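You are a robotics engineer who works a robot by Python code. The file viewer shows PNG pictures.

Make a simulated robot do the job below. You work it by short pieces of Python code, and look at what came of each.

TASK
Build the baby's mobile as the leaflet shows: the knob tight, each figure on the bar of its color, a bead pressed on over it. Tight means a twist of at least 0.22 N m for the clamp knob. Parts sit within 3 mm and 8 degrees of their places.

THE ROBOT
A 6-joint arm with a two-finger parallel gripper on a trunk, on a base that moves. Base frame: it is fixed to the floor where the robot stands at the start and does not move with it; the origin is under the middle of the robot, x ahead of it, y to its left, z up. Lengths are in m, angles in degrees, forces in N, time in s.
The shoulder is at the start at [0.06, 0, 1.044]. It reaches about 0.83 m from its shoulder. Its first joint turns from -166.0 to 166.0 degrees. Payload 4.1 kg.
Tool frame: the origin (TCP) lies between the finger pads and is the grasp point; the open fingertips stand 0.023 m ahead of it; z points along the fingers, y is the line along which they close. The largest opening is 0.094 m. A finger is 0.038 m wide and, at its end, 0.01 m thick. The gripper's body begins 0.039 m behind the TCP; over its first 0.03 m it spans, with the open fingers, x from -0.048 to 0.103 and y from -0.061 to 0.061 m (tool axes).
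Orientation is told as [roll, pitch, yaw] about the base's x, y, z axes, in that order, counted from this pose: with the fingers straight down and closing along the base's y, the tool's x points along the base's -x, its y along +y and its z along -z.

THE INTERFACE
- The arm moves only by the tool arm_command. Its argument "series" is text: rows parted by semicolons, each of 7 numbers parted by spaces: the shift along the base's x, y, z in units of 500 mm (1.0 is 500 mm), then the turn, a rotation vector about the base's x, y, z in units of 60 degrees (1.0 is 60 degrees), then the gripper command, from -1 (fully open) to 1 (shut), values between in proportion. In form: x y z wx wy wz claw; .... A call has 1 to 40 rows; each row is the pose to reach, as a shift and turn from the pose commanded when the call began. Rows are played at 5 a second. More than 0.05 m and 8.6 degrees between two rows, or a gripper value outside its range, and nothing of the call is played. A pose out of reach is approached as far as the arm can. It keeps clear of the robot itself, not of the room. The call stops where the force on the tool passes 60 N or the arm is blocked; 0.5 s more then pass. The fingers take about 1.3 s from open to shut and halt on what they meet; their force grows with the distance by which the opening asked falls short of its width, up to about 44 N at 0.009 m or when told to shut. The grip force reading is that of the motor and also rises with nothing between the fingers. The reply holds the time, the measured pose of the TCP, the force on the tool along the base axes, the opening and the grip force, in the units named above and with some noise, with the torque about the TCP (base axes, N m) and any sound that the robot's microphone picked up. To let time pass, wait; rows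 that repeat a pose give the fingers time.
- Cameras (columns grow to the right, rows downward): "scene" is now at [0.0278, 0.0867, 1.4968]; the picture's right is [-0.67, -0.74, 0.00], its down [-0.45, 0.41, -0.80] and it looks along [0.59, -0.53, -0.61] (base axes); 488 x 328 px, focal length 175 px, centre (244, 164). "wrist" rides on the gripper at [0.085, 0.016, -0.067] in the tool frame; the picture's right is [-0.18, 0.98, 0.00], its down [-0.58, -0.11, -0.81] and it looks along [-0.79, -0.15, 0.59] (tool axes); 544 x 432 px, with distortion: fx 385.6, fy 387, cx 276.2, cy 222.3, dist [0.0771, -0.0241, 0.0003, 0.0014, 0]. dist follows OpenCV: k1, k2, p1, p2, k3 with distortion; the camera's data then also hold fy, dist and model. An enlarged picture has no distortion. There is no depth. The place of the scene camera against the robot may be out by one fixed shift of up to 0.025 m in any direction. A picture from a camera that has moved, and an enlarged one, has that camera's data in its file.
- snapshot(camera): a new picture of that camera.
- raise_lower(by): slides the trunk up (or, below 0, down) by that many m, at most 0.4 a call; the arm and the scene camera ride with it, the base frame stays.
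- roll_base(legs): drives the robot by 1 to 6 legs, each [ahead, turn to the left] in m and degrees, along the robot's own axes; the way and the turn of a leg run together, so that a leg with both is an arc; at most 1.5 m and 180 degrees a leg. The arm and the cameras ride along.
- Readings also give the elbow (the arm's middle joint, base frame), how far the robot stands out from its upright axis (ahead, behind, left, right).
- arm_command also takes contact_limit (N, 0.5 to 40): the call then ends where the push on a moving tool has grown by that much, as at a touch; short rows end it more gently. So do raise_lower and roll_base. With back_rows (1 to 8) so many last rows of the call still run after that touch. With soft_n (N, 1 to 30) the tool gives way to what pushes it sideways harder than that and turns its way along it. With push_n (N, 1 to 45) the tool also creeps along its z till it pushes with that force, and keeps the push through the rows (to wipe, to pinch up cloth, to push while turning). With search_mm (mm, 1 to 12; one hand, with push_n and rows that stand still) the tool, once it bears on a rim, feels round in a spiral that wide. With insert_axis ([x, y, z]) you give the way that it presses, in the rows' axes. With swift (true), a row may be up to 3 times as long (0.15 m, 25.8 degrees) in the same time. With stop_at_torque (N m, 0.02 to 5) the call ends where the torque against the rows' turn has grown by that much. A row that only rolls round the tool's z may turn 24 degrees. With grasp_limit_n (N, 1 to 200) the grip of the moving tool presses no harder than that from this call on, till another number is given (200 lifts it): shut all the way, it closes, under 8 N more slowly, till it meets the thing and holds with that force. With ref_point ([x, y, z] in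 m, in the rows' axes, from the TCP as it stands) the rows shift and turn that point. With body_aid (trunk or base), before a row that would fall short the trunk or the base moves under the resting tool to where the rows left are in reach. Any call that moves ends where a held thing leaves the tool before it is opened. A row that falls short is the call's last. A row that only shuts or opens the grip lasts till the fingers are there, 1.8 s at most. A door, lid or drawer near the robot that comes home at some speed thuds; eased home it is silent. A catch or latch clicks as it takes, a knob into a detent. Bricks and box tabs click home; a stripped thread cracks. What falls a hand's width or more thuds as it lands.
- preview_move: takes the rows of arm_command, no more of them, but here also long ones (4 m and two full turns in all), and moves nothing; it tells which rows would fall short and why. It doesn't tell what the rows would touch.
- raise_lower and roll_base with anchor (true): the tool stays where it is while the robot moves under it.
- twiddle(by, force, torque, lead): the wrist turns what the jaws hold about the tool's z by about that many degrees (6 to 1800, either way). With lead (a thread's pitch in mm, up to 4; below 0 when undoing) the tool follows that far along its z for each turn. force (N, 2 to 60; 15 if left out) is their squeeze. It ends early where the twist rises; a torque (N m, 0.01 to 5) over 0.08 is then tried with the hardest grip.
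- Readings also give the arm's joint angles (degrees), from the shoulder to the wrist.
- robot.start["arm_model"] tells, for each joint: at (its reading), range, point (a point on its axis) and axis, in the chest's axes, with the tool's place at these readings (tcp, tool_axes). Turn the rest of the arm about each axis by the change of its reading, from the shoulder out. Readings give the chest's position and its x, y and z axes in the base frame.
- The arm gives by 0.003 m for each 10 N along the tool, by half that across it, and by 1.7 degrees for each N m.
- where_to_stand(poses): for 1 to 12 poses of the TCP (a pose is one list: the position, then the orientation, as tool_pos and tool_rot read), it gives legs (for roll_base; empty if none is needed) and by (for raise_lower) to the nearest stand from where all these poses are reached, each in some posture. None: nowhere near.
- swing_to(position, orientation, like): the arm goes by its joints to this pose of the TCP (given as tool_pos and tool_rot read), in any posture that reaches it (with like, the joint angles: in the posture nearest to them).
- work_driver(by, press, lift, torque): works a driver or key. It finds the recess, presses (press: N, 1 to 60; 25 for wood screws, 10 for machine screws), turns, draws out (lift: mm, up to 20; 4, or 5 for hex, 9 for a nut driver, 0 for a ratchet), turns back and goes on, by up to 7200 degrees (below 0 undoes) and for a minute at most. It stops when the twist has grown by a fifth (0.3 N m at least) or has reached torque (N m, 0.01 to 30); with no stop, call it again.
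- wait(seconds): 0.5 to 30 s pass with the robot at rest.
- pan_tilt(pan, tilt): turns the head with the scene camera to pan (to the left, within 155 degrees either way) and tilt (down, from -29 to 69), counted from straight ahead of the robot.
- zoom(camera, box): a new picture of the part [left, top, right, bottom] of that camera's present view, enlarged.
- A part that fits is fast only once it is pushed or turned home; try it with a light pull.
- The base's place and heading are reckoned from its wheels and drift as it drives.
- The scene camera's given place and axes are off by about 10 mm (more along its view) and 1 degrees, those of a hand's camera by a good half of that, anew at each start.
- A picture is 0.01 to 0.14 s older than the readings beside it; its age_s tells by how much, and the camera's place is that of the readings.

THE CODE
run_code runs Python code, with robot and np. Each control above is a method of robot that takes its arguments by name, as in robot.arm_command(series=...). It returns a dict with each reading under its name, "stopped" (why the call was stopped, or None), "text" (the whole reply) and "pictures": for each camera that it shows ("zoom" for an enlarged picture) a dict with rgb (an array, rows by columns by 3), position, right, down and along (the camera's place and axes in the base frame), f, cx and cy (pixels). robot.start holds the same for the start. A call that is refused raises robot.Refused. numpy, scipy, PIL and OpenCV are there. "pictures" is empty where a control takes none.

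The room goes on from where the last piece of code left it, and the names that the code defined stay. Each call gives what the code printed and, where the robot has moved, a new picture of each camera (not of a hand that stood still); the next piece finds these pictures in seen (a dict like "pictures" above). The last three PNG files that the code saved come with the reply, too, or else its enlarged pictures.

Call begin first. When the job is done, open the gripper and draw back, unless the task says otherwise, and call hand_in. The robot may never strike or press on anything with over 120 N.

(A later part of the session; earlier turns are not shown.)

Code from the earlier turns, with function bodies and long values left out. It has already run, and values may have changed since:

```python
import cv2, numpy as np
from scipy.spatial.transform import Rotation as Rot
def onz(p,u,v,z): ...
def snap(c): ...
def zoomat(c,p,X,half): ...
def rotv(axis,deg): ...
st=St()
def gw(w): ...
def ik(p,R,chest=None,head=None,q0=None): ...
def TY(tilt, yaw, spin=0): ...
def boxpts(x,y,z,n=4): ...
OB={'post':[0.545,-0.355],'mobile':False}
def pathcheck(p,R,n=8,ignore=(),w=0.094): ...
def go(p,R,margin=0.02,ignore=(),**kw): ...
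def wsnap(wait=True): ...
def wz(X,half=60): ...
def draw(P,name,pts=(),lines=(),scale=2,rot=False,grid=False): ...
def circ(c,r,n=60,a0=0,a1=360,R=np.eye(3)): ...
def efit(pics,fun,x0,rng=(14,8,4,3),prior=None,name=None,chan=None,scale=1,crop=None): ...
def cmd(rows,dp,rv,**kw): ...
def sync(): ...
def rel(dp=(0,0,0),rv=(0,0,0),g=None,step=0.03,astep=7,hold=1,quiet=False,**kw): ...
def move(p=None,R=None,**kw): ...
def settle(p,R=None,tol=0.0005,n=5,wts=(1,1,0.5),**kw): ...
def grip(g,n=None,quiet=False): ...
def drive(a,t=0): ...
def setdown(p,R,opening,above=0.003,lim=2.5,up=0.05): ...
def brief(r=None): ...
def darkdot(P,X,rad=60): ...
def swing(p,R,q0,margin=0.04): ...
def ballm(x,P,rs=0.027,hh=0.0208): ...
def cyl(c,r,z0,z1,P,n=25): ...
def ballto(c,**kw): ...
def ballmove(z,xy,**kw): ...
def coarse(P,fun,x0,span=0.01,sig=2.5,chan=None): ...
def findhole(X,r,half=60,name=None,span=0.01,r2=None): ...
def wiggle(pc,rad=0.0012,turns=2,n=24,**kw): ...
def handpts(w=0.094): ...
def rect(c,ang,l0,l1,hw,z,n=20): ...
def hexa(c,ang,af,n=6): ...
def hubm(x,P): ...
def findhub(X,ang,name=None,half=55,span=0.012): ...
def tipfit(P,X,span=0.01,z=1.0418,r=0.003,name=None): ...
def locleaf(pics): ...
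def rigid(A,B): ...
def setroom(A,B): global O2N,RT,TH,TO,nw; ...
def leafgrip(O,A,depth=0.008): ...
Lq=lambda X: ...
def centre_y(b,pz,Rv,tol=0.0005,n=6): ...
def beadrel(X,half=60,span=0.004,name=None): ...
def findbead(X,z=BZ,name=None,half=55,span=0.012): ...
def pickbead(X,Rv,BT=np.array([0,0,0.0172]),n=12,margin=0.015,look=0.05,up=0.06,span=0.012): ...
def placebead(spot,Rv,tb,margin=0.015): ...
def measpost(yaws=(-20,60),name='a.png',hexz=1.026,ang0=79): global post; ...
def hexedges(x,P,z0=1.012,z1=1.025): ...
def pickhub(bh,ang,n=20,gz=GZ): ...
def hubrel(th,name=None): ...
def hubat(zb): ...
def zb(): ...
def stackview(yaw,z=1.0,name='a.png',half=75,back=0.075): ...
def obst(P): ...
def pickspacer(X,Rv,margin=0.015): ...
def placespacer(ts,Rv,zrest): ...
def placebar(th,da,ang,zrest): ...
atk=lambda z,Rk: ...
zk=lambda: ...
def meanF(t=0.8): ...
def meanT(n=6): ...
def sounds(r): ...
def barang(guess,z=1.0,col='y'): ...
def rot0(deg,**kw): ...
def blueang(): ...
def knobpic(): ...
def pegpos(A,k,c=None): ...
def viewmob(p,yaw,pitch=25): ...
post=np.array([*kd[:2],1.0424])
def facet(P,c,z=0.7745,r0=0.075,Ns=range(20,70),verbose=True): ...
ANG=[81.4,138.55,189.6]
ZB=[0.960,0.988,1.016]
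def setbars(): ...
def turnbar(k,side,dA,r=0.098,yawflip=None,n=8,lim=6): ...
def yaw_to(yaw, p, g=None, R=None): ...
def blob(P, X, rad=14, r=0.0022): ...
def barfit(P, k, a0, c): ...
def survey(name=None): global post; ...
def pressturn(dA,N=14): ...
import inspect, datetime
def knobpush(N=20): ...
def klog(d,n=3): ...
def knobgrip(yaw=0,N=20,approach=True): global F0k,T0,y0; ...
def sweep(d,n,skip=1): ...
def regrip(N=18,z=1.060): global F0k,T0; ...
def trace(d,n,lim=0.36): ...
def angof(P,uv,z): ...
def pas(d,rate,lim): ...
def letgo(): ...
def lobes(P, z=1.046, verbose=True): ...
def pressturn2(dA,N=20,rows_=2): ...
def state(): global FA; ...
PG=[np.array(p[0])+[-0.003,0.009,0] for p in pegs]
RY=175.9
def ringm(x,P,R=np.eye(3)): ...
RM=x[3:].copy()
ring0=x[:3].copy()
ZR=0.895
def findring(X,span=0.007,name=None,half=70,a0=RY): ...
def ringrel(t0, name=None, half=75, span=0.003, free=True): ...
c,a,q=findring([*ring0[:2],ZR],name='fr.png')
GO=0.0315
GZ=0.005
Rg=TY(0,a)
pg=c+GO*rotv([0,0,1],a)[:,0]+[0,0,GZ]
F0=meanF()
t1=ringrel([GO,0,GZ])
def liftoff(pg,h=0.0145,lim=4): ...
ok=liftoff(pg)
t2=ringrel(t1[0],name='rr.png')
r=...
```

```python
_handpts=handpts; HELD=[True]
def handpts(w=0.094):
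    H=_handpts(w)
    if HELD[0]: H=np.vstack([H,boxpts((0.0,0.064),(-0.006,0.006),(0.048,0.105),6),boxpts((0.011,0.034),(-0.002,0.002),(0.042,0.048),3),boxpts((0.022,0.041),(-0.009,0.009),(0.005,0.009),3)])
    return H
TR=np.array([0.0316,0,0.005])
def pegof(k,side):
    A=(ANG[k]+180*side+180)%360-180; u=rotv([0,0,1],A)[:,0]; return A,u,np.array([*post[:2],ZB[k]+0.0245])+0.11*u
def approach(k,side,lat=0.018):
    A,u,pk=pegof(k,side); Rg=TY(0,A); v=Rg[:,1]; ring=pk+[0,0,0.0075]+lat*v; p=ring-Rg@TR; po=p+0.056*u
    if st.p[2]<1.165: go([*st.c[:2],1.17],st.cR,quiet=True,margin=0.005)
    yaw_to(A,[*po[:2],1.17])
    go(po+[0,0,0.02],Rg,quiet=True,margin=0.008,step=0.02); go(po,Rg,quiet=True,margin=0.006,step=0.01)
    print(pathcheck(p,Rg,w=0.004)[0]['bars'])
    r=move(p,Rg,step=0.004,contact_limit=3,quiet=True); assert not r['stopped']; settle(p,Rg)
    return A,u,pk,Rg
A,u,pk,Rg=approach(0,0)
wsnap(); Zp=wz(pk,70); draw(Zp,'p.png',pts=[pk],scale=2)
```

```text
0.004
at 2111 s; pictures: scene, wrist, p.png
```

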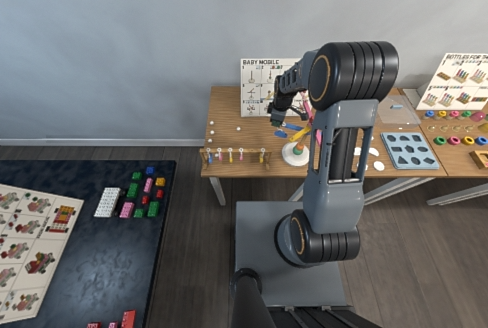

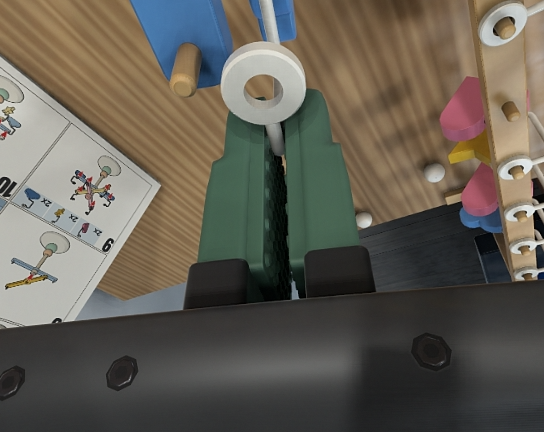

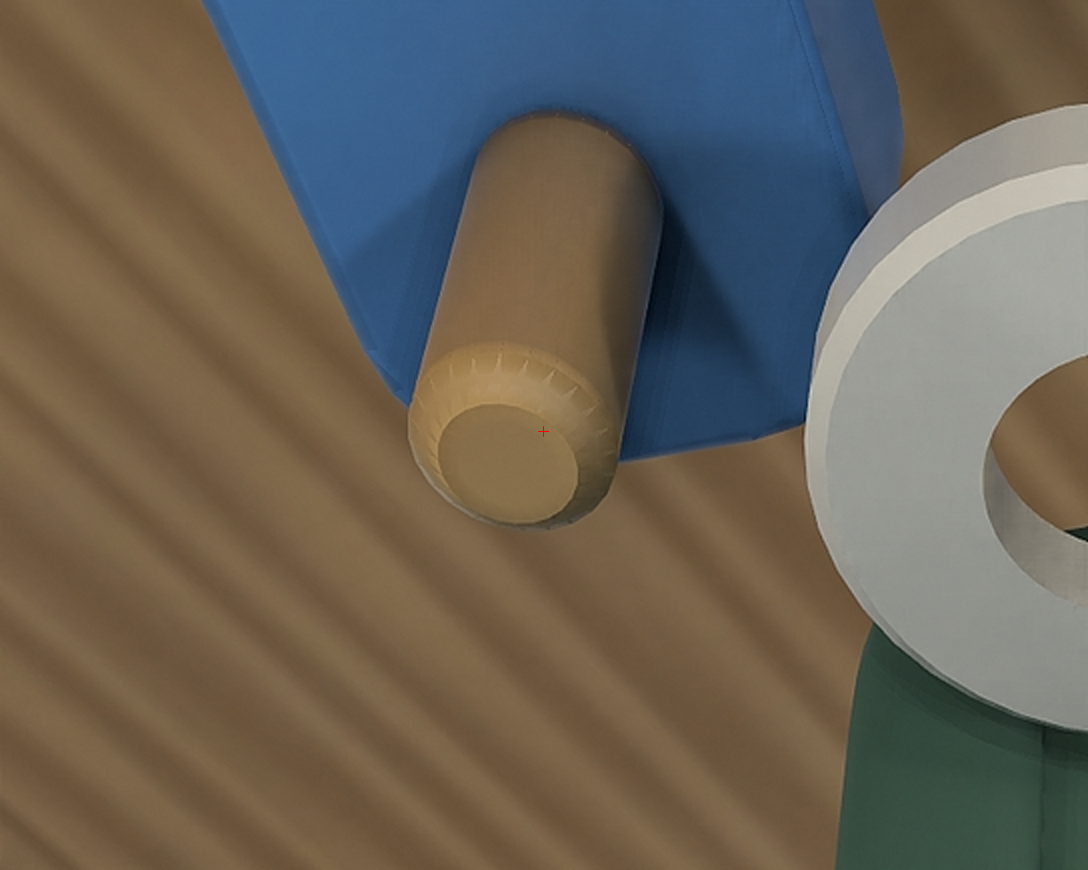

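```python
pB=pk+[0,0,0.009]-0.02*Rg[:,1]-Rg@TR
r=move(pB,Rg,step=0.005,contact_limit=3,quiet=True); assert not r['stopped']; settle(pB,Rg)
wsnap(); Zq=wz(pk,70)
def pegm(x,P,base=True):
    c=np.array(x[:3]); rt,rs,L=x[3:6]; d=np.array(P['position'])-c; a=np.degrees(np.arctan2(d[1],d[0])); n=rotv([0,0,1],a+90)[:,0]
    s=np.linspace(0.002,(L-0.001) if base else 0.005,20)[:,None]*[0,0,-1]
    return [circ(c,rt,40)]+[c+s+sg*rs*n for sg in (1,-1)]+([circ(c-[0,0,L],rs,20,a-65,a+65)] if base else [])
x0=np.r_[onz(Zp,254,231.5,pk[2]),0.002,0.003,0.0125]
x,q=efit([Zp,Zq],pegm,x0,rng=(20,12,8,4,3),name='fit.png'); print(x.round(5),q,pk)
```

```text
[ 0.5869 -0.2414  0.9877  0.002   0.003   0.0137] 0.95 [ 0.5871 -0.2403  0.9845]
at 2114 s; pictures: scene, wrist, fit.png
```

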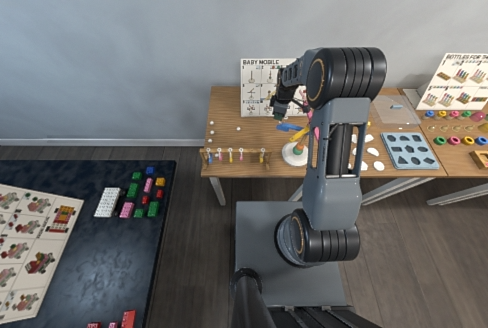

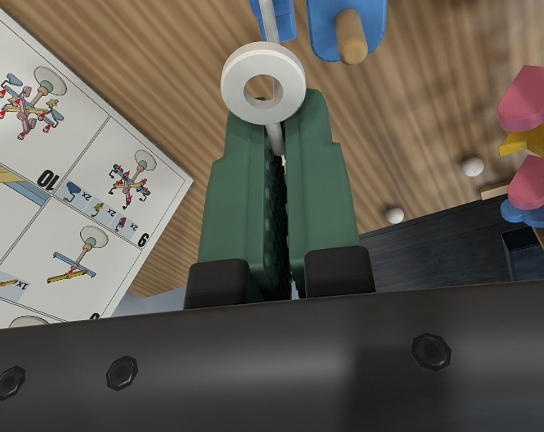

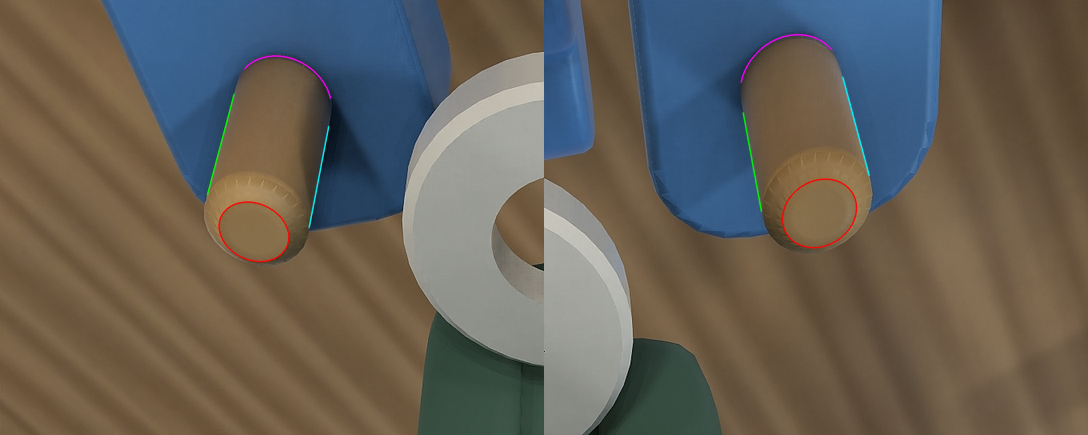

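```python
PM=np.array([0.002,0.003,0.0137])
def lower(pt,Rg,tr):
    p=pt-Rg@tr
    r=move(p+[0,0,0.007],Rg,step=0.005,contact_limit=3,quiet=True); assert not r['stopped']; print('over',settle(p+[0,0,0.007],Rg))
    zs=p[2]-0.0137+0.0035
    for i in range(6):
        r=move([p[0],p[1],zs-0.004],Rg,step=0.0015,contact_limit=2.5,quiet=True)
        print('at',((st.p-[p[0],p[1],zs])*1000).round(1),bool(r['stopped']),r['contact_force'])
        if st.p[2]<zs+0.0015: return True
    return False
pt=x[:3].copy(); F0=meanF()
ok=lower(pt,Rg,TR); print(ok,(meanF()-F0).round(1))
print(ringrel(TR,name='rr.png'))
```

```text
over [-0.17  0.13  0.8 ]
p [ 0.5989 -0.2124  0.9811] rpy [0.3, -0.2, 68.1] F [1.0, 0.1, 1.4] T [-0.02, 0.02, 0.0] w 0.0036 g 14.7 J [-2.4, 39.1, 0.0, 97.6, 0.2, 43.5, -68.9] STOP stopped in row 14: the force on the tool changed by as much as was asked; the commanded po
at [ 0.4 -0.3 -1.4] True [1.0, 0.1, 1.4]
True [0.  0.  0.3]
(array([0.0315, 0.    , 0.0051]), array([ 0.1, -0.5]), 0.72)
at 2122 s; pictures: scene, wrist, rr.png
```

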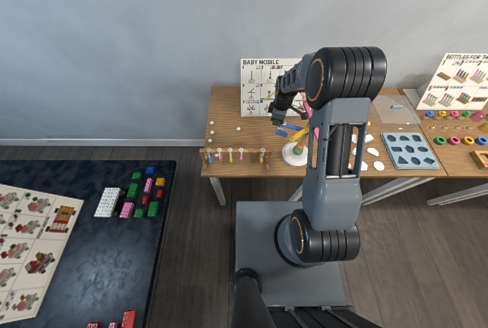

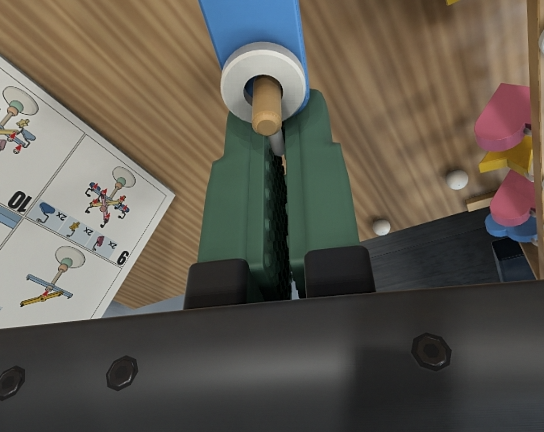

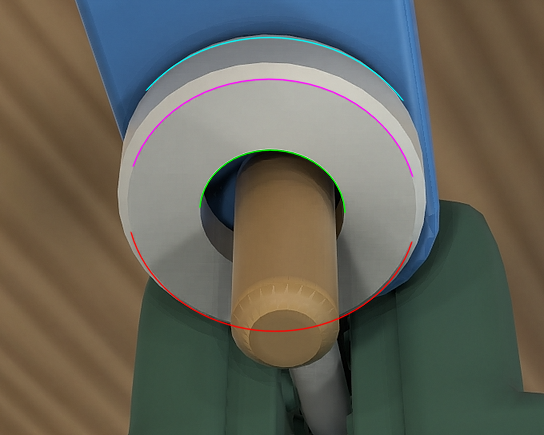

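```python
def release(k,A,u,Rg,pt,name='fr.png'):
    rel(g=gw(0.02),hold=4,quiet=True); HELD[0]=False
    r=rel(u*0.004+[0,0,0.04],step=0.006,contact_limit=3,quiet=True); assert not r['stopped']
    OB['hung'].append((A,ZB[k]+0.002))
    zr=pt[2]-0.0137+0.003
    move([*(pt[:2]+0.012*u[:2]+0.005*Rg[:2,1]),zr+0.045],Rg,quiet=True,step=0.01,g=gw(0.03),hold=2)
    c,a,q=findring([pt[0],pt[1],zr],name=name,a0=A,span=0.003); print('ring off',((c-pt)[:2]*1000).round(1),'wire angle off',round(a-A,1),q)
release(0,A,u,Rg,pt)
S=snap('scene'); Zs=zoomat('scene',S,pt+[0,0,-0.04],40); draw(Zs,'s.png',scale=1)
```

```text
ring off [-0.6 -0.2] wire angle off 0.2 (1.002, 0.8, 1.0)
at 2127 s; pictures: scene, wrist, fr.png, s.png
```

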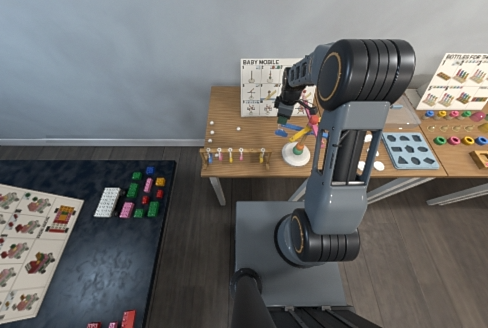

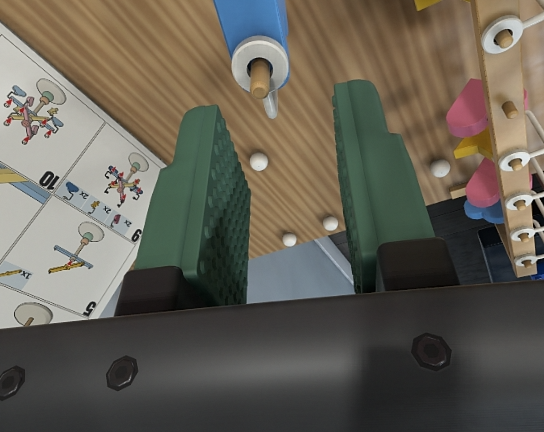

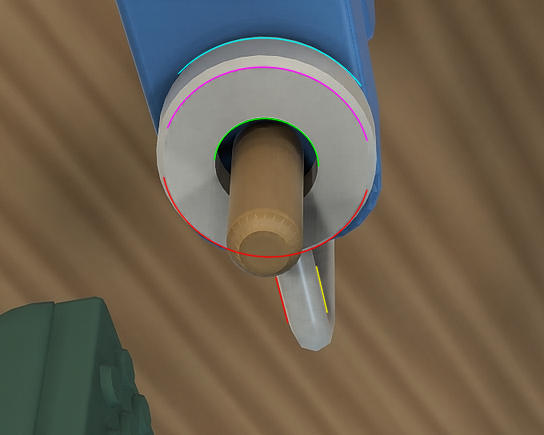

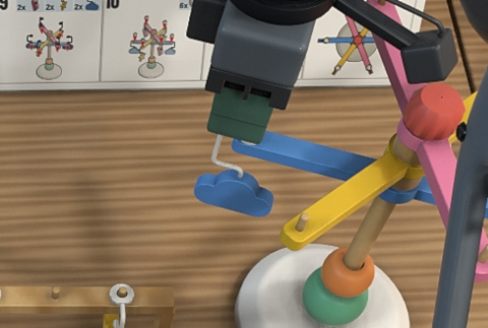

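```python
def pickfig(i):
    global TR
    X=PG[i]+[-0.0003,0.002,0]; X[2]=ZR
    go([*st.c[:2],1.12],st.cR,quiet=True,margin=0.005,g=gw(0.03))
    yaw_to(RY,[X[0]-0.012,X[1]+0.005,1.12],g=gw(0.03))
    go([X[0]-0.012,X[1]+0.005,0.936],TY(0,RY),quiet=True,margin=0.01)
    c,a,q=findring(X,name='fr.png'); print('ring',c,a,q); assert q[1]>0.55 and abs(q[0]-1)<0.03 and abs(a-RY)<14
    Rg=TY(0,a); pg=c+GO*rotv([0,0,1],a)[:,0]+[0,0,GZ]
    go(pg+[0,0,0.035],Rg,quiet=True,margin=0.008,g=gw(0.018),hold=2); settle(pg+[0,0,0.03],Rg)
    r=move(pg,Rg,step=0.003,contact_limit=3,quiet=True); assert not r['stopped']; settle(pg,Rg)
    t0=ringrel([GO,0,GZ]); print('before',t0); assert np.linalg.norm(t0[0]-[GO,0,GZ])<0.002
    grip(1,15,quiet=True); print('w',st.r['width']); assert 0.002<st.r['width']<0.005
    assert liftoff(pg); HELD[0]=True
    r=rel(rotv([0,0,1],a)[:,0]*0.056,step=0.004,contact_limit=3,quiet=True); assert not r['stopped']; OB['figs'][i]=False
    r=rel([0,0,0.06],step=0.01,contact_limit=4,quiet=True); assert not r['stopped']; rel([0,0,0.12],step=0.025,quiet=True)
    t=ringrel([GO,0,GZ],name='rr.png'); print('held',t); assert t[2]>0.55 and np.abs(t[1]).max()<4; TR=t[0]
pickfig(0)
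```

```text
ring [0.5194 0.1021 0.895 ] 177.2 (0.999, 0.74, 0.79)
before (array([0.0306, 0.0013, 0.0056]), array([ 0.6, -0.3]), 0.71)
w 0.0036
held (array([0.0306, 0.0001, 0.0052]), array([ 0.2, -0.1]), 0.72)
at 2159 s; pictures: scene, wrist, fr.png, rr.png
```

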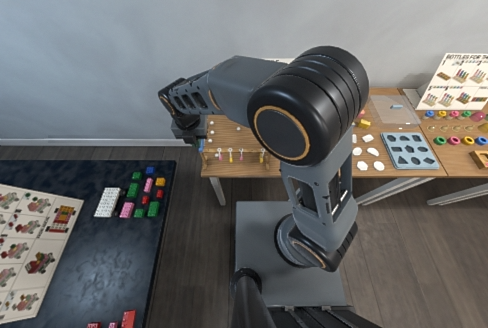

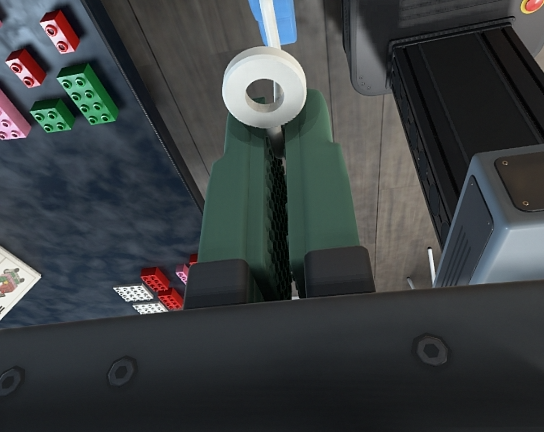

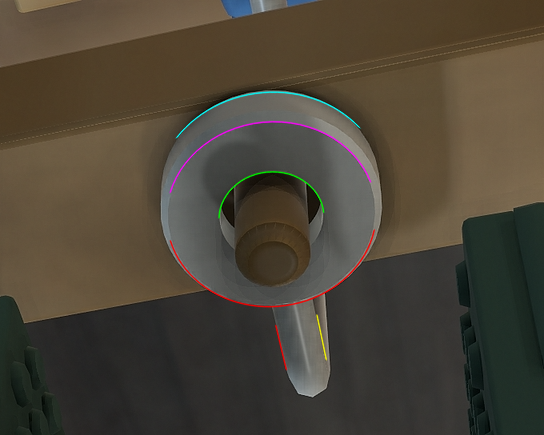

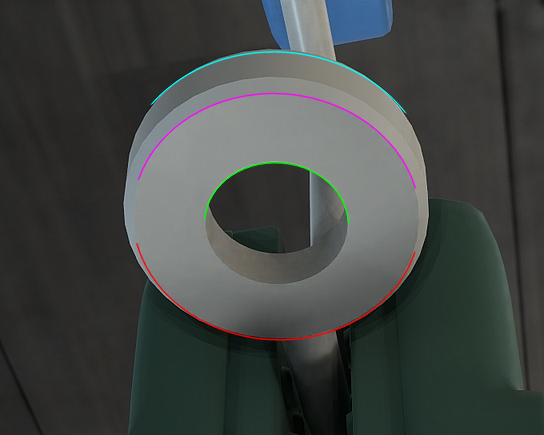

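```python
def pegof(k,side):
    A=(ANG[k]+180*side+180)%360-180; u=rotv([0,0,1],A)[:,0]; return A,u,np.array([*post[:2],ZB[k]+0.027])+0.11*u
def approach(k,side,lat=0.018):
    A,u,pk=pegof(k,side); Rg=TY(0,A); v=Rg[:,1]; ring=pk+[0,0,0.0075]+lat*v; p=ring-Rg@TR+0.001*u; po=p+0.056*u
    if st.p[2]<1.175: go([*st.c[:2],1.18],st.cR,quiet=True,margin=0.005)
    yaw_to(A,[*po[:2],1.18])
    go(po+[0,0,0.02],Rg,quiet=True,margin=0.008,step=0.02); go(po,Rg,quiet=True,margin=0.006,step=0.01)
    m=pathcheck(p,Rg,w=0.004)[0]; assert min(m.values())>0.002,m
    r=move(p,Rg,step=0.004,contact_limit=3,quiet=True); assert not r['stopped']; settle(p,Rg)
    return A,u,pk,Rg
def fitpeg(pics,pk,name=None,base=True,span=0.008):
    f2=lambda x,P:pegm([x[0],x[1],pk[2],*(PM*x[2])],P,base)
    x0=coarse(pics[0],f2,[pk[0],pk[1],1.0],span)
    x,q=efit(pics,lambda x,P:pegm([*x[:3],*PM],P,base),[x0[0],x0[1],pk[2]],rng=(14,8,4,3),prior=[1,1,0.002],name=name); return x,q
def hang(k,side):
    global pt,A,u,Rg
    A,u,pk,Rg=approach(k,side)
    wsnap(); Zp=wz(pk,70)
    pB=pk+[0,0,0.0075]-0.02*Rg[:,1]-Rg@TR+0.001*u
    r=move(pB,Rg,step=0.005,contact_limit=3,quiet=True); assert not r['stopped']; settle(pB,Rg)
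    wsnap(); Zq=wz(pk,70)
    pt,q=fitpeg([Zp,Zq],pk,'fit.png'); print('peg',pt.round(4),q,'off',((pt-pk)*1000).round(1)); assert q>0.8 and abs(pt[2]-pk[2])<0.003
    assert lower(pt,Rg,TR)
    release(k,A,u,Rg,pt)
    S=snap('scene'); draw(zoomat('scene',S,[*post[:2],0.95],55),'s.png',scale=1)
hang(0,1)
```

```text
peg [ 0.5058 -0.4456  0.9853] 0.67 off [ 0.1 -0.9 -1.7]
Traceback (most recent call last):
  File "code170", line 27, in <module>
    hang(0,1)
    ~~~~^^^^^
  File "code170", line 23, in hang
    pt,q=fitpeg([Zp,Zq],pk,'fit.png'); print('peg',pt.round(4),q,'off',((pt-pk)*1000).round(1)); assert q>0.8 and abs(pt[2]-pk[2])<0.003
                                                                                                        ^^^^^^^^^^^^^^^^^^^^^^^^^^^^^^^^
AssertionError
at 2183 s; pictures: scene, wrist, fit.png
```

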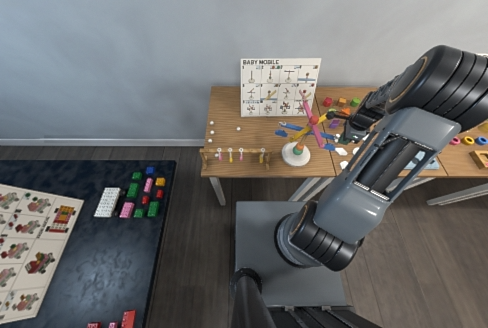

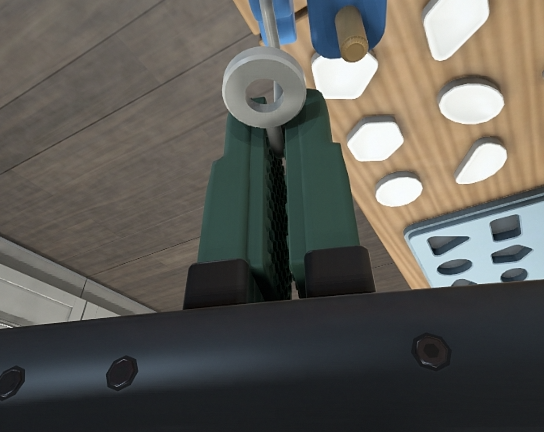

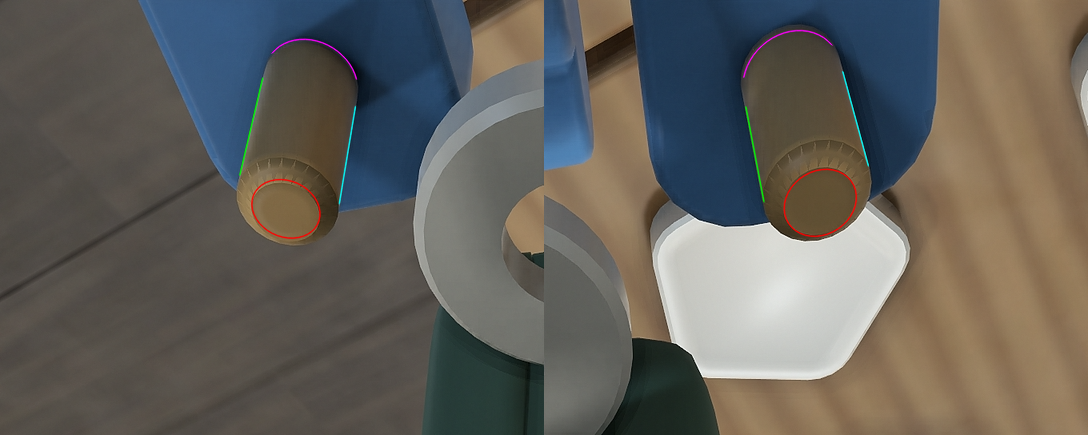

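```python
def hang(k,side):
    global pt,A,u,Rg
    A,u,pk,Rg=approach(k,side)
    wsnap(); Zp=wz(pk,70)
    pB=pk+[0,0,0.0075]-0.02*Rg[:,1]-Rg@TR+0.001*u
    r=move(pB,Rg,step=0.005,contact_limit=3,quiet=True); assert not r['stopped']; settle(pB,Rg)
    wsnap(); Zq=wz(pk,70)
    pt,q=fitpeg([Zp,Zq],pk,'fit.png'); q1=fitpeg([Zq],pt); print('peg',pt.round(4),q,'off',((pt-pk)*1000).round(1),'single',q1); assert q1[1]>0.7 and np.linalg.norm(q1[0]-pt)<0.002 and abs(pt[2]-pk[2])<0.0035
    finish(k)
def finish(k):
    assert lower(pt,Rg,TR)
    release(k,A,u,Rg,pt)
    S=snap('scene'); draw(zoomat('scene',S,[*post[:2],0.95],55),'s.png',scale=1)
finish(0)
```

```text
over [0.25 0.4  0.02]
p [ 0.4947 -0.4745  0.981 ] rpy [0.2, 0.1, -111.8] F [0.3, 0.2, 0.9] T [0.02, -0.03, 0.02] w 0.0036 g 14.9 J [32.3, 36.3, 0.0, 102.8, 0.2, 40.7, 76.4] STOP stopped in row 14: the force on the tool changed by as much as was asked; the commanded po
at [ 0.3 -0.5  0.6] True [0.3, 0.2, 0.9]
ring off [ 0.1 -1.3] wire angle off 0.3 (1.02, 0.8, 1.0)
at 2193 s; pictures: scene, wrist, fr.png, s.png
```

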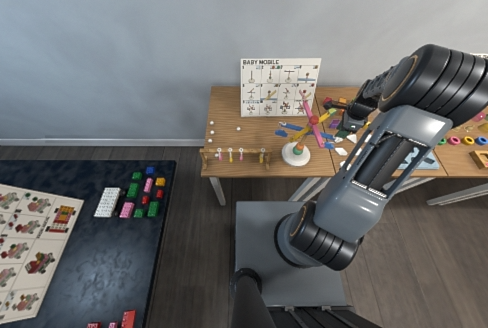

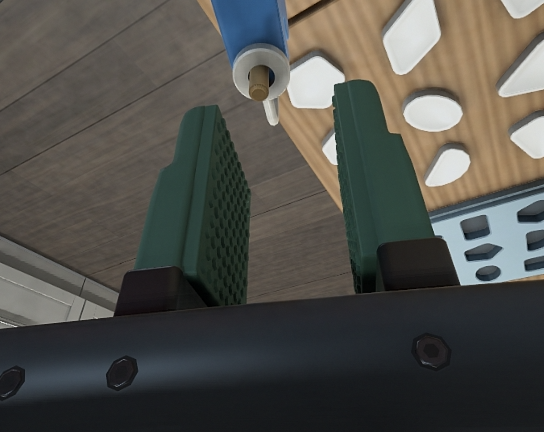

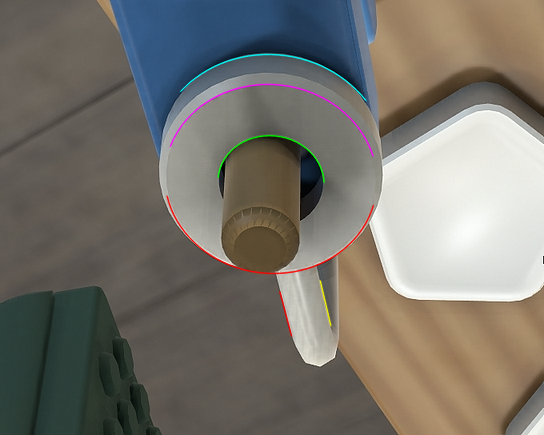

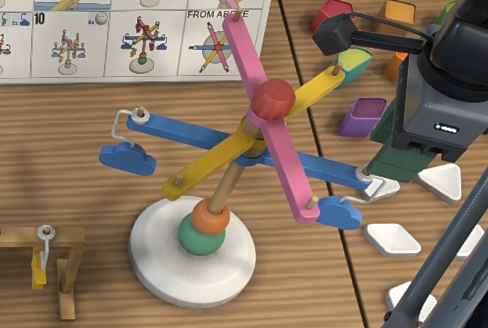

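```python
pickfig(5); hang(1,0)
```

```text
ring [ 0.5054 -0.1477  0.895 ] 171.1 (0.999, 0.76, 0.75)
before (array([ 0.0313, -0.0004,  0.0059]), array([-1.1,  0.1]), 0.76)
w 0.0034
held (array([0.0314, 0.0001, 0.0055]), array([-0.4,  0.1]), 0.72)
peg [ 0.4846 -0.2515  1.0142] 0.76 off [-0.4 -0.2 -0.8] single (array([ 0.4848, -0.2516,  1.0144]), 0.92)
over [-0.04  0.19  0.47]
p [ 0.4683 -0.226   1.0095] rpy [0.0, -0.1, 123.9] F [-0.7, 0.8, 0.5] T [-0.01, 0.0, -0.04] w 0.0034 g 13.5 J [0.0, 18.2, 0.0, 127.5, 0.0, 34.3, -127.1] STOP stopped in row 14: the force on the tool changed by as much as was asked; the commanded po
at [ 1.2 -0.6 -0. ] True [-0.7, 0.8, 0.5]
ring off [ 1.3 -0.7] wire angle off 0.3 (1.008, 0.78, 1.0)
at 2250 s; pictures: scene, wrist, fit.png, fr.png, s.png
```

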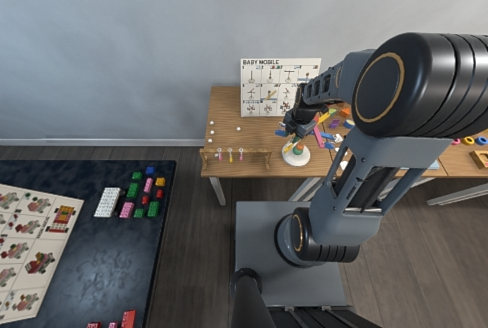

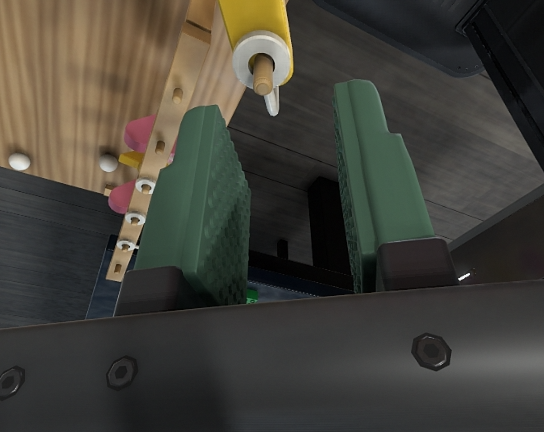

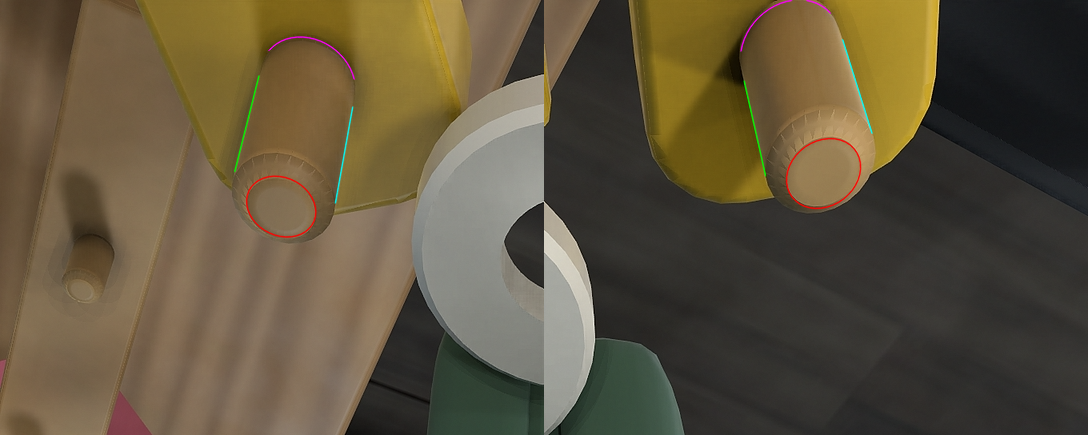

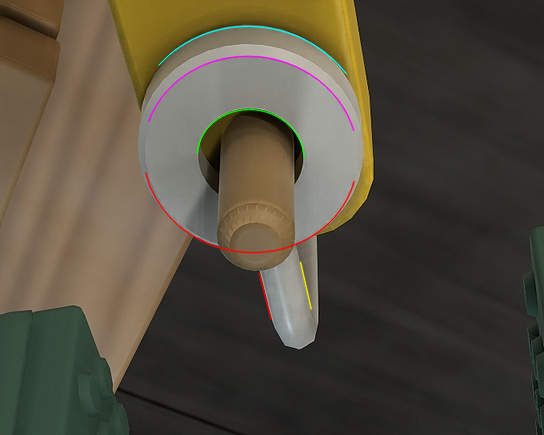

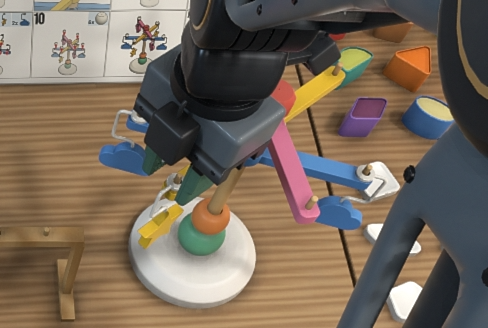

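```python
for k,s in ((1,1),(2,0),(2,1)):
    A_,u_,pk_=pegof(k,s); R_=TY(0,A_)
    for z in (1.18,1.16,1.12,pk_[2]+0.012):
        p=pk_+0.089*u_+0.018*R_[:,1]; p[2]=z; az=np.degrees(np.arctan2(p[1]+0.207,p[0]-0.117))
        q,e,_=ik(p,R_,q0=[20,30,0,90,0,50,-((A_-az+180)%360-180)]); print(k,s,p.round(3),q,e)
```

```text
1 1 [ 0.672 -0.498  1.18 ] [ 24.5  65.9   0.   12.8   0.  100.8  28.5] 0.003
1 1 [ 0.672 -0.498  1.16 ] [24.5 63.1  0.  21.4  0.  95.5 28.5] 0.0
1 1 [ 0.672 -0.498  1.12 ] [24.5 59.8  0.  34.4  0.  85.8 28.5] 0.0
1 1 [ 0.672 -0.498  1.027] [24.5 62.9  0.  44.5  0.  72.6 28.5] 0.0
2 0 [ 0.349 -0.374  1.18 ] [ 32.5 -12.7   0.  128.7   0.   64.  140.6] 0.0
2 0 [ 0.349 -0.374  1.16 ] [ 32.5 -11.1   0.  131.    0.   60.2 140.6] 0.0
2 0 [ 0.349 -0.374  1.12 ] [ 32.5  -7.2   0.  134.9   0.   52.4 140.6] 0.0
2 0 [ 0.349 -0.374  1.055] [ 32.5   1.6   0.  139.3   0.   39.  140.6] 0.0
2 1 [ 0.744 -0.311  1.18 ] [  6.4  66.    0.   12.8   0.   99.5 -13.2] 0.0093
2 1 [ 0.744 -0.311  1.16 ] [  6.4  67.7   0.   12.8   0.   98.6 -13.2] 0.005
2 1 [ 0.744 -0.311  1.12 ] [  6.4  65.5   0.   23.8   0.   90.7 -13.2] 0.0
2 1 [ 0.744 -0.311  1.055] [  6.4  64.7   0.   36.2   0.   79.1 -13.2] 0.0
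at 2250 s; pictures: none, as the robot has not moved
```

```python
pickfig(3); hang(2,0)
```

```text
ring [ 0.5109 -0.0476  0.895 ] 177.0 (0.999, 0.78, 1.0)
before (array([0.0313, 0.0001, 0.0053]), array([-0.7,  0.5]), 0.73)
w 0.0033
held (array([0.0312, 0.    , 0.0051]), array([ 0.1, -0.2]), 0.7)
peg [ 0.4372 -0.3503  1.0418] 0.87 off [ 0.5 -0.5 -1.2] single (array([ 0.4374, -0.3502,  1.0421]), 0.91)
over [0.22 0.2  0.32]
p [ 0.4056 -0.3514  1.0372] rpy [0.0, 0.1, -176.3] F [0.0, 0.5, 0.8] T [0.02, -0.01, -0.01] w 0.0033 g 15.5 J [23.5, 10.0, 0.0, 132.8, 0.1, 37.2, 149.6] STOP stopped in row 14: the force on the tool changed by as much as was asked; the commanded po
at [-0.4  0.9  0.5] True [0.0, 0.5, 0.8]
ring off [-0.7  0.8] wire angle off 0.2 (1.016, 0.8, 1.0)
at 2311 s; pictures: scene, wrist, fit.png, fr.png, s.png
```

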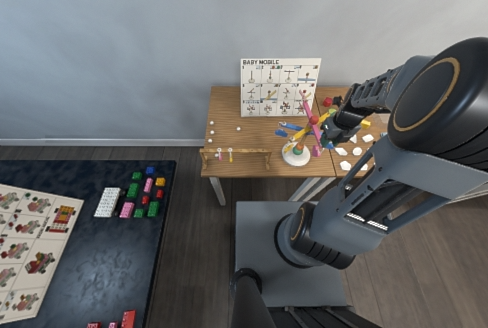

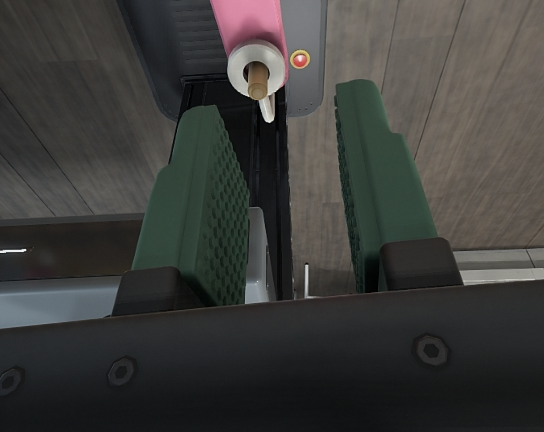

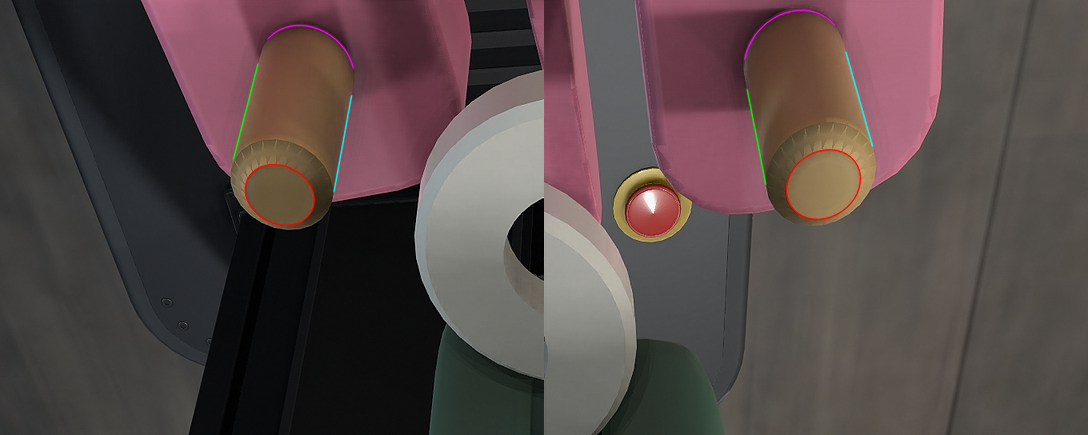

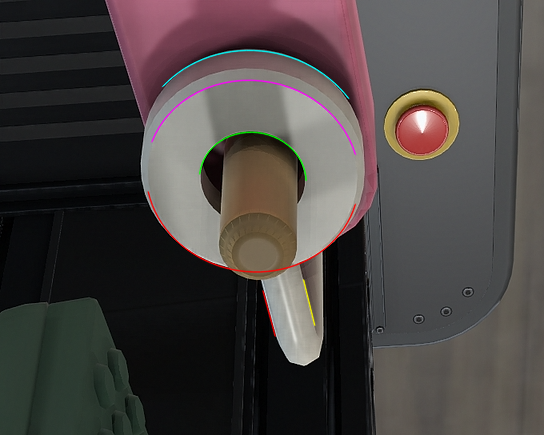

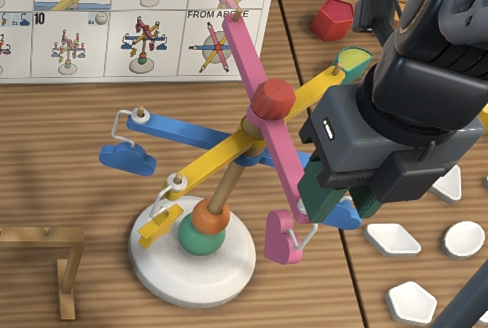

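```python
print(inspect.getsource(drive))
go([*st.c[:2],1.2],st.cR,quiet=True,margin=0.005)
yaw_to(-2,[0.45,-0.345,1.22])
drive(0.055,0); print(st.r['robot x, y, heading'])
pold=post.copy(); state(); print('shift',(post-pold).round(4))
Z=wz([*post[:2],1.0],175); draw(Z,'sv.png',scale=2)
```

```text
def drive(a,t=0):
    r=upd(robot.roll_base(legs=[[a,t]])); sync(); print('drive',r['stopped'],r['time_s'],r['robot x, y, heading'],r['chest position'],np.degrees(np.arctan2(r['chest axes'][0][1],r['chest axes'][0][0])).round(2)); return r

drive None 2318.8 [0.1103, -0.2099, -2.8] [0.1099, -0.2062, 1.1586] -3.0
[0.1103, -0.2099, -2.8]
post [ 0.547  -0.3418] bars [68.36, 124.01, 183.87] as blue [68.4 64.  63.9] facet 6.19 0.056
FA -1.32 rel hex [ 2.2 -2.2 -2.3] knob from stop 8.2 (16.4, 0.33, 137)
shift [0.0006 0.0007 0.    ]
at 2322 s; pictures: scene, wrist, sv.png
```

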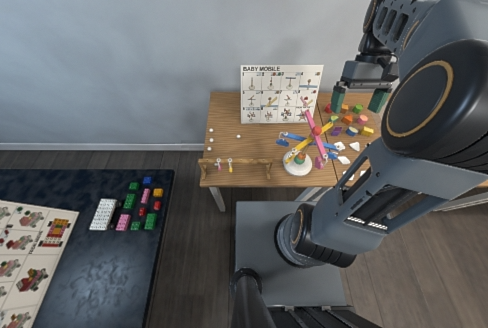

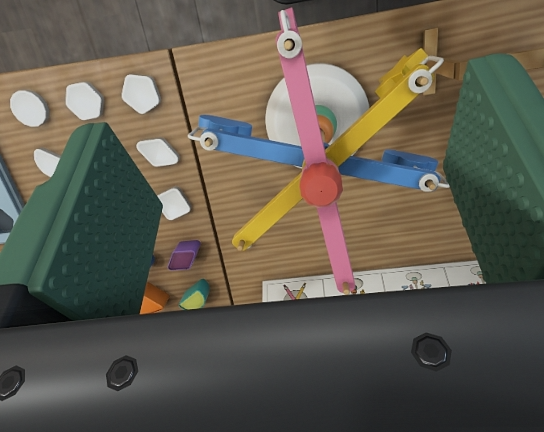

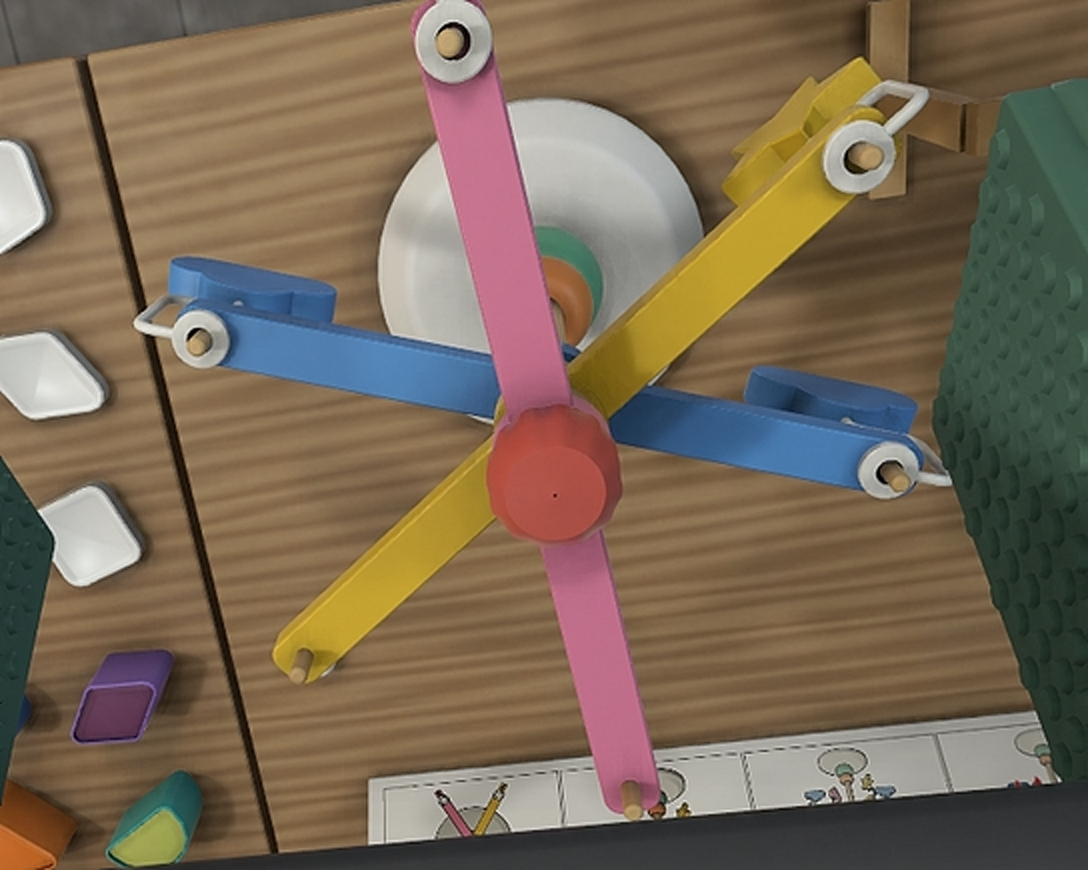

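```python
def knobang(n=3):
    out=[]
    for i in range(n):
        wsnap(); P=wz([post[0]+0.003,post[1],1.05],38); out.append(lobes(P))
    return out,P
o,K8=knobang(); print(o); draw(K8,'kn.png',scale=2)
```

```text
[(15.4, 0.21, 132), (15.0, 0.18, 135), (14.9, 0.2, 135)]
at 2323 s; pictures: scene, wrist, kn.png
```

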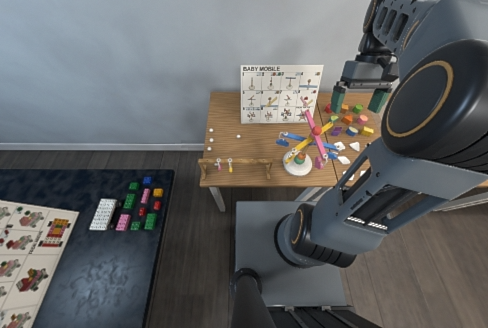

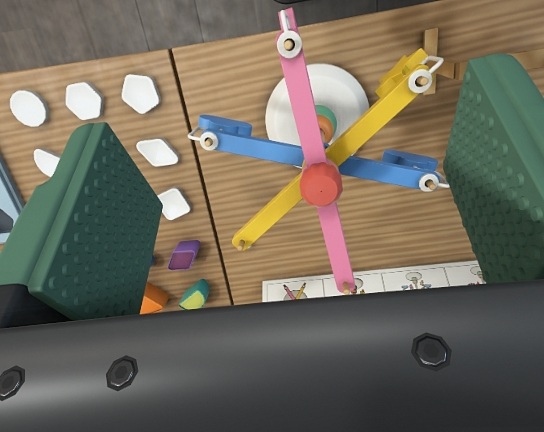

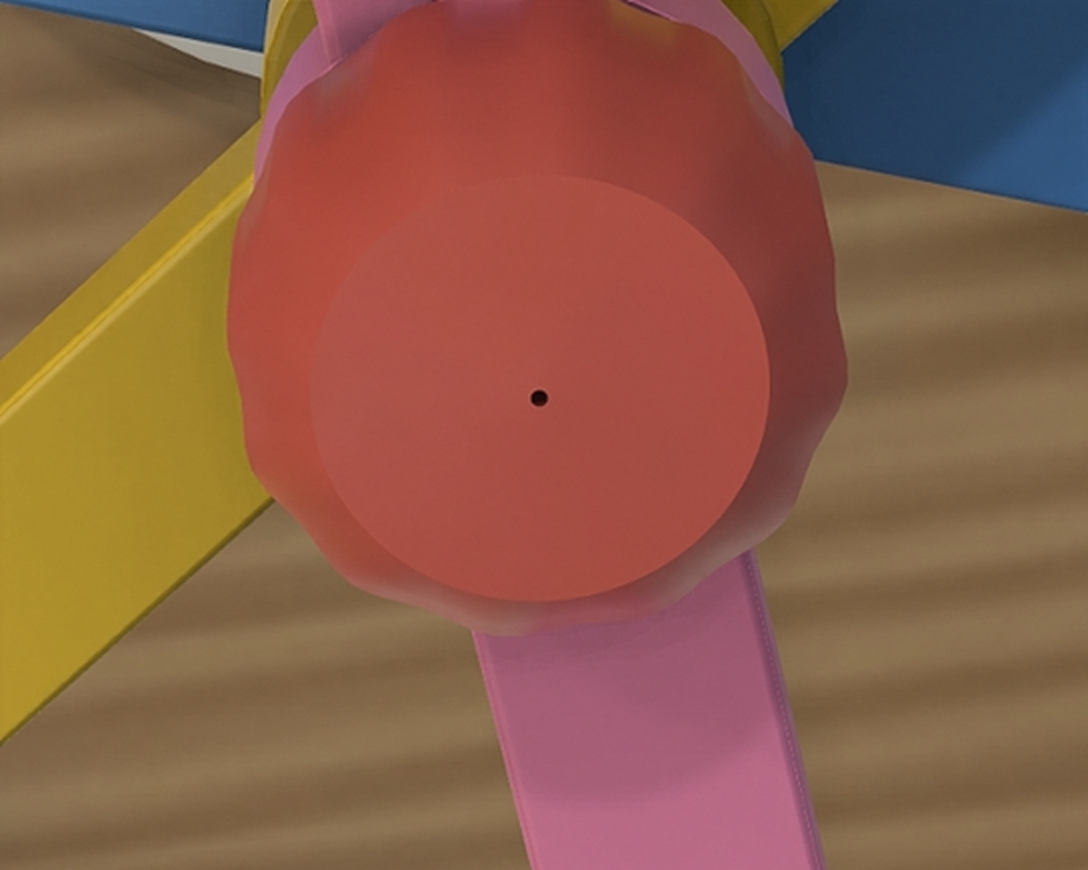

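```python
go([0.47,-0.2,1.22],TY(0,0),quiet=True)
pickfig(2); hang(1,1)
```

```text
ring [0.5143 0.0019 0.895 ] 177.0 (0.994, 0.81, 1.0)
before (array([ 0.0313, -0.0005,  0.0058]), array([-0.9,  0.2]), 0.8)
w 0.0035
held (array([ 0.0313, -0.    ,  0.0054]), array([-0.2, -0. ]), 0.74)
peg [ 0.609  -0.4329  1.0139] 0.78 off [ 0.5  0.  -1.1] single (array([ 0.6088, -0.4328,  1.0142]), 0.99)
over [-0.15  0.25  0.45]
p [ 0.626  -0.459   1.0091] rpy [0.1, -0.3, -56.0] F [-0.4, -0.2, 0.6] T [0.06, 0.06, -0.01] w 0.0035 g 14.3 J [25.7, 41.2, 0.0, 87.8, -0.1, 50.7, 27.4] STOP stopped in row 15: the force on the tool changed by as much as was asked; the commanded po
at [-0.6 -0.1 -0.1] True [-0.4, -0.2, 0.6]
ring off [-0.5 -2. ] wire angle off 0.1 (1.009, 0.8, 1.0)
at 2391 s; pictures: scene, wrist, fit.png, fr.png, s.png
```

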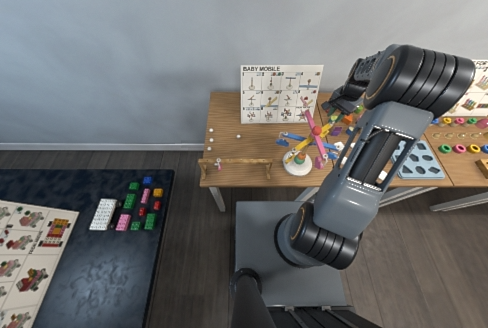

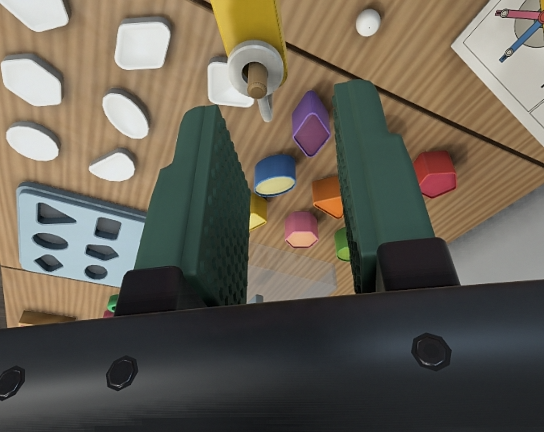

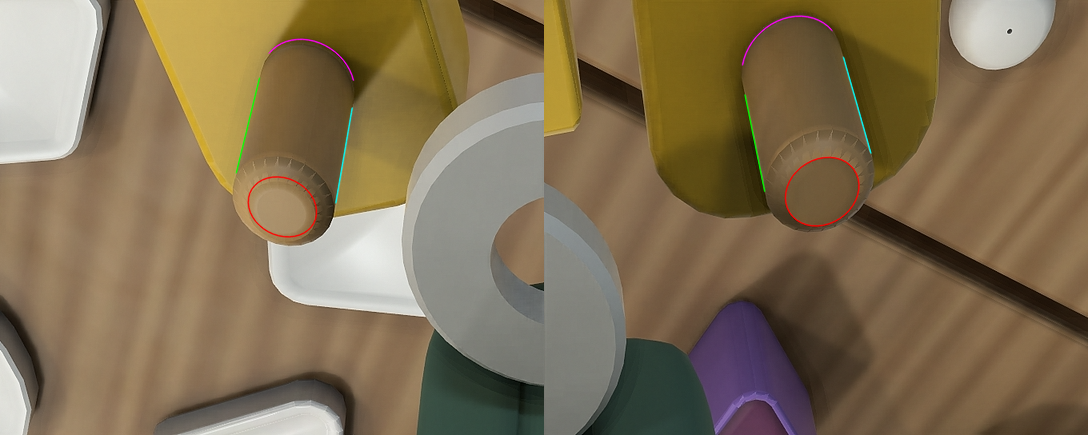

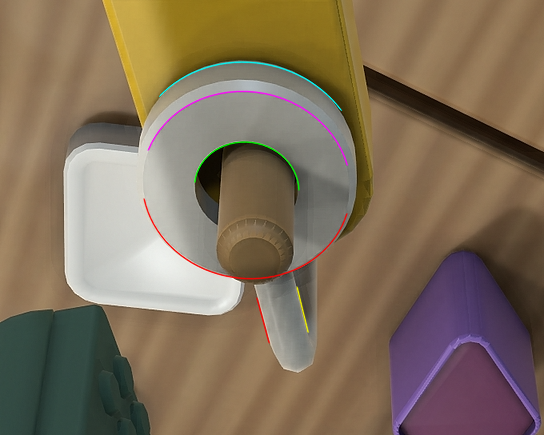

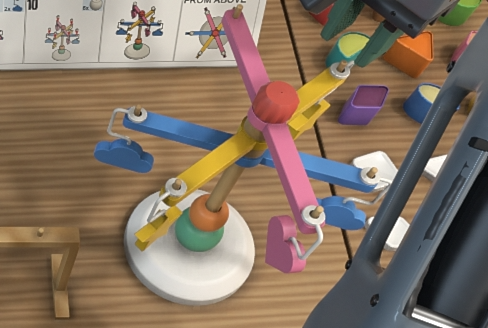

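```python
pickfig(1); hang(2,1)
```

```text
ring [0.5168 0.0526 0.895 ] 170.2 (1.001, 0.8, 0.69)
before (array([ 0.031 , -0.    ,  0.0058]), array([ 0.6, -0.1]), 0.73)
w 0.0034
held (array([ 0.0313, -0.    ,  0.0056]), array([ 0. , -0.4]), 0.73)
peg [ 0.6567 -0.3348  1.0423] 0.75 off [-0.  -0.4 -0.7] single (array([ 0.6559, -0.335 ,  1.0423]), 0.89)
over [-0.18  0.31 -0.26]
p [ 0.6883 -0.3318  1.0366] rpy [0.0, 0.2, 4.0] F [-0.4, 0.1, 0.7] T [-0.04, 0.01, 0.02] w 0.0034 g 14.0 J [10.2, 40.9, 0.0, 82.9, -0.1, 56.4, -17.1] STOP stopped in row 15: the force on the tool changed by as much as was asked; the commanded po
at [ 0.4  0.9 -1.1] True [-0.4, 0.1, 0.7]
ring off [0.1 0.1] wire angle off -9.0 (0.991, 0.82, 0.83)
at 2456 s; pictures: scene, wrist, fit.png, fr.png, s.png
```

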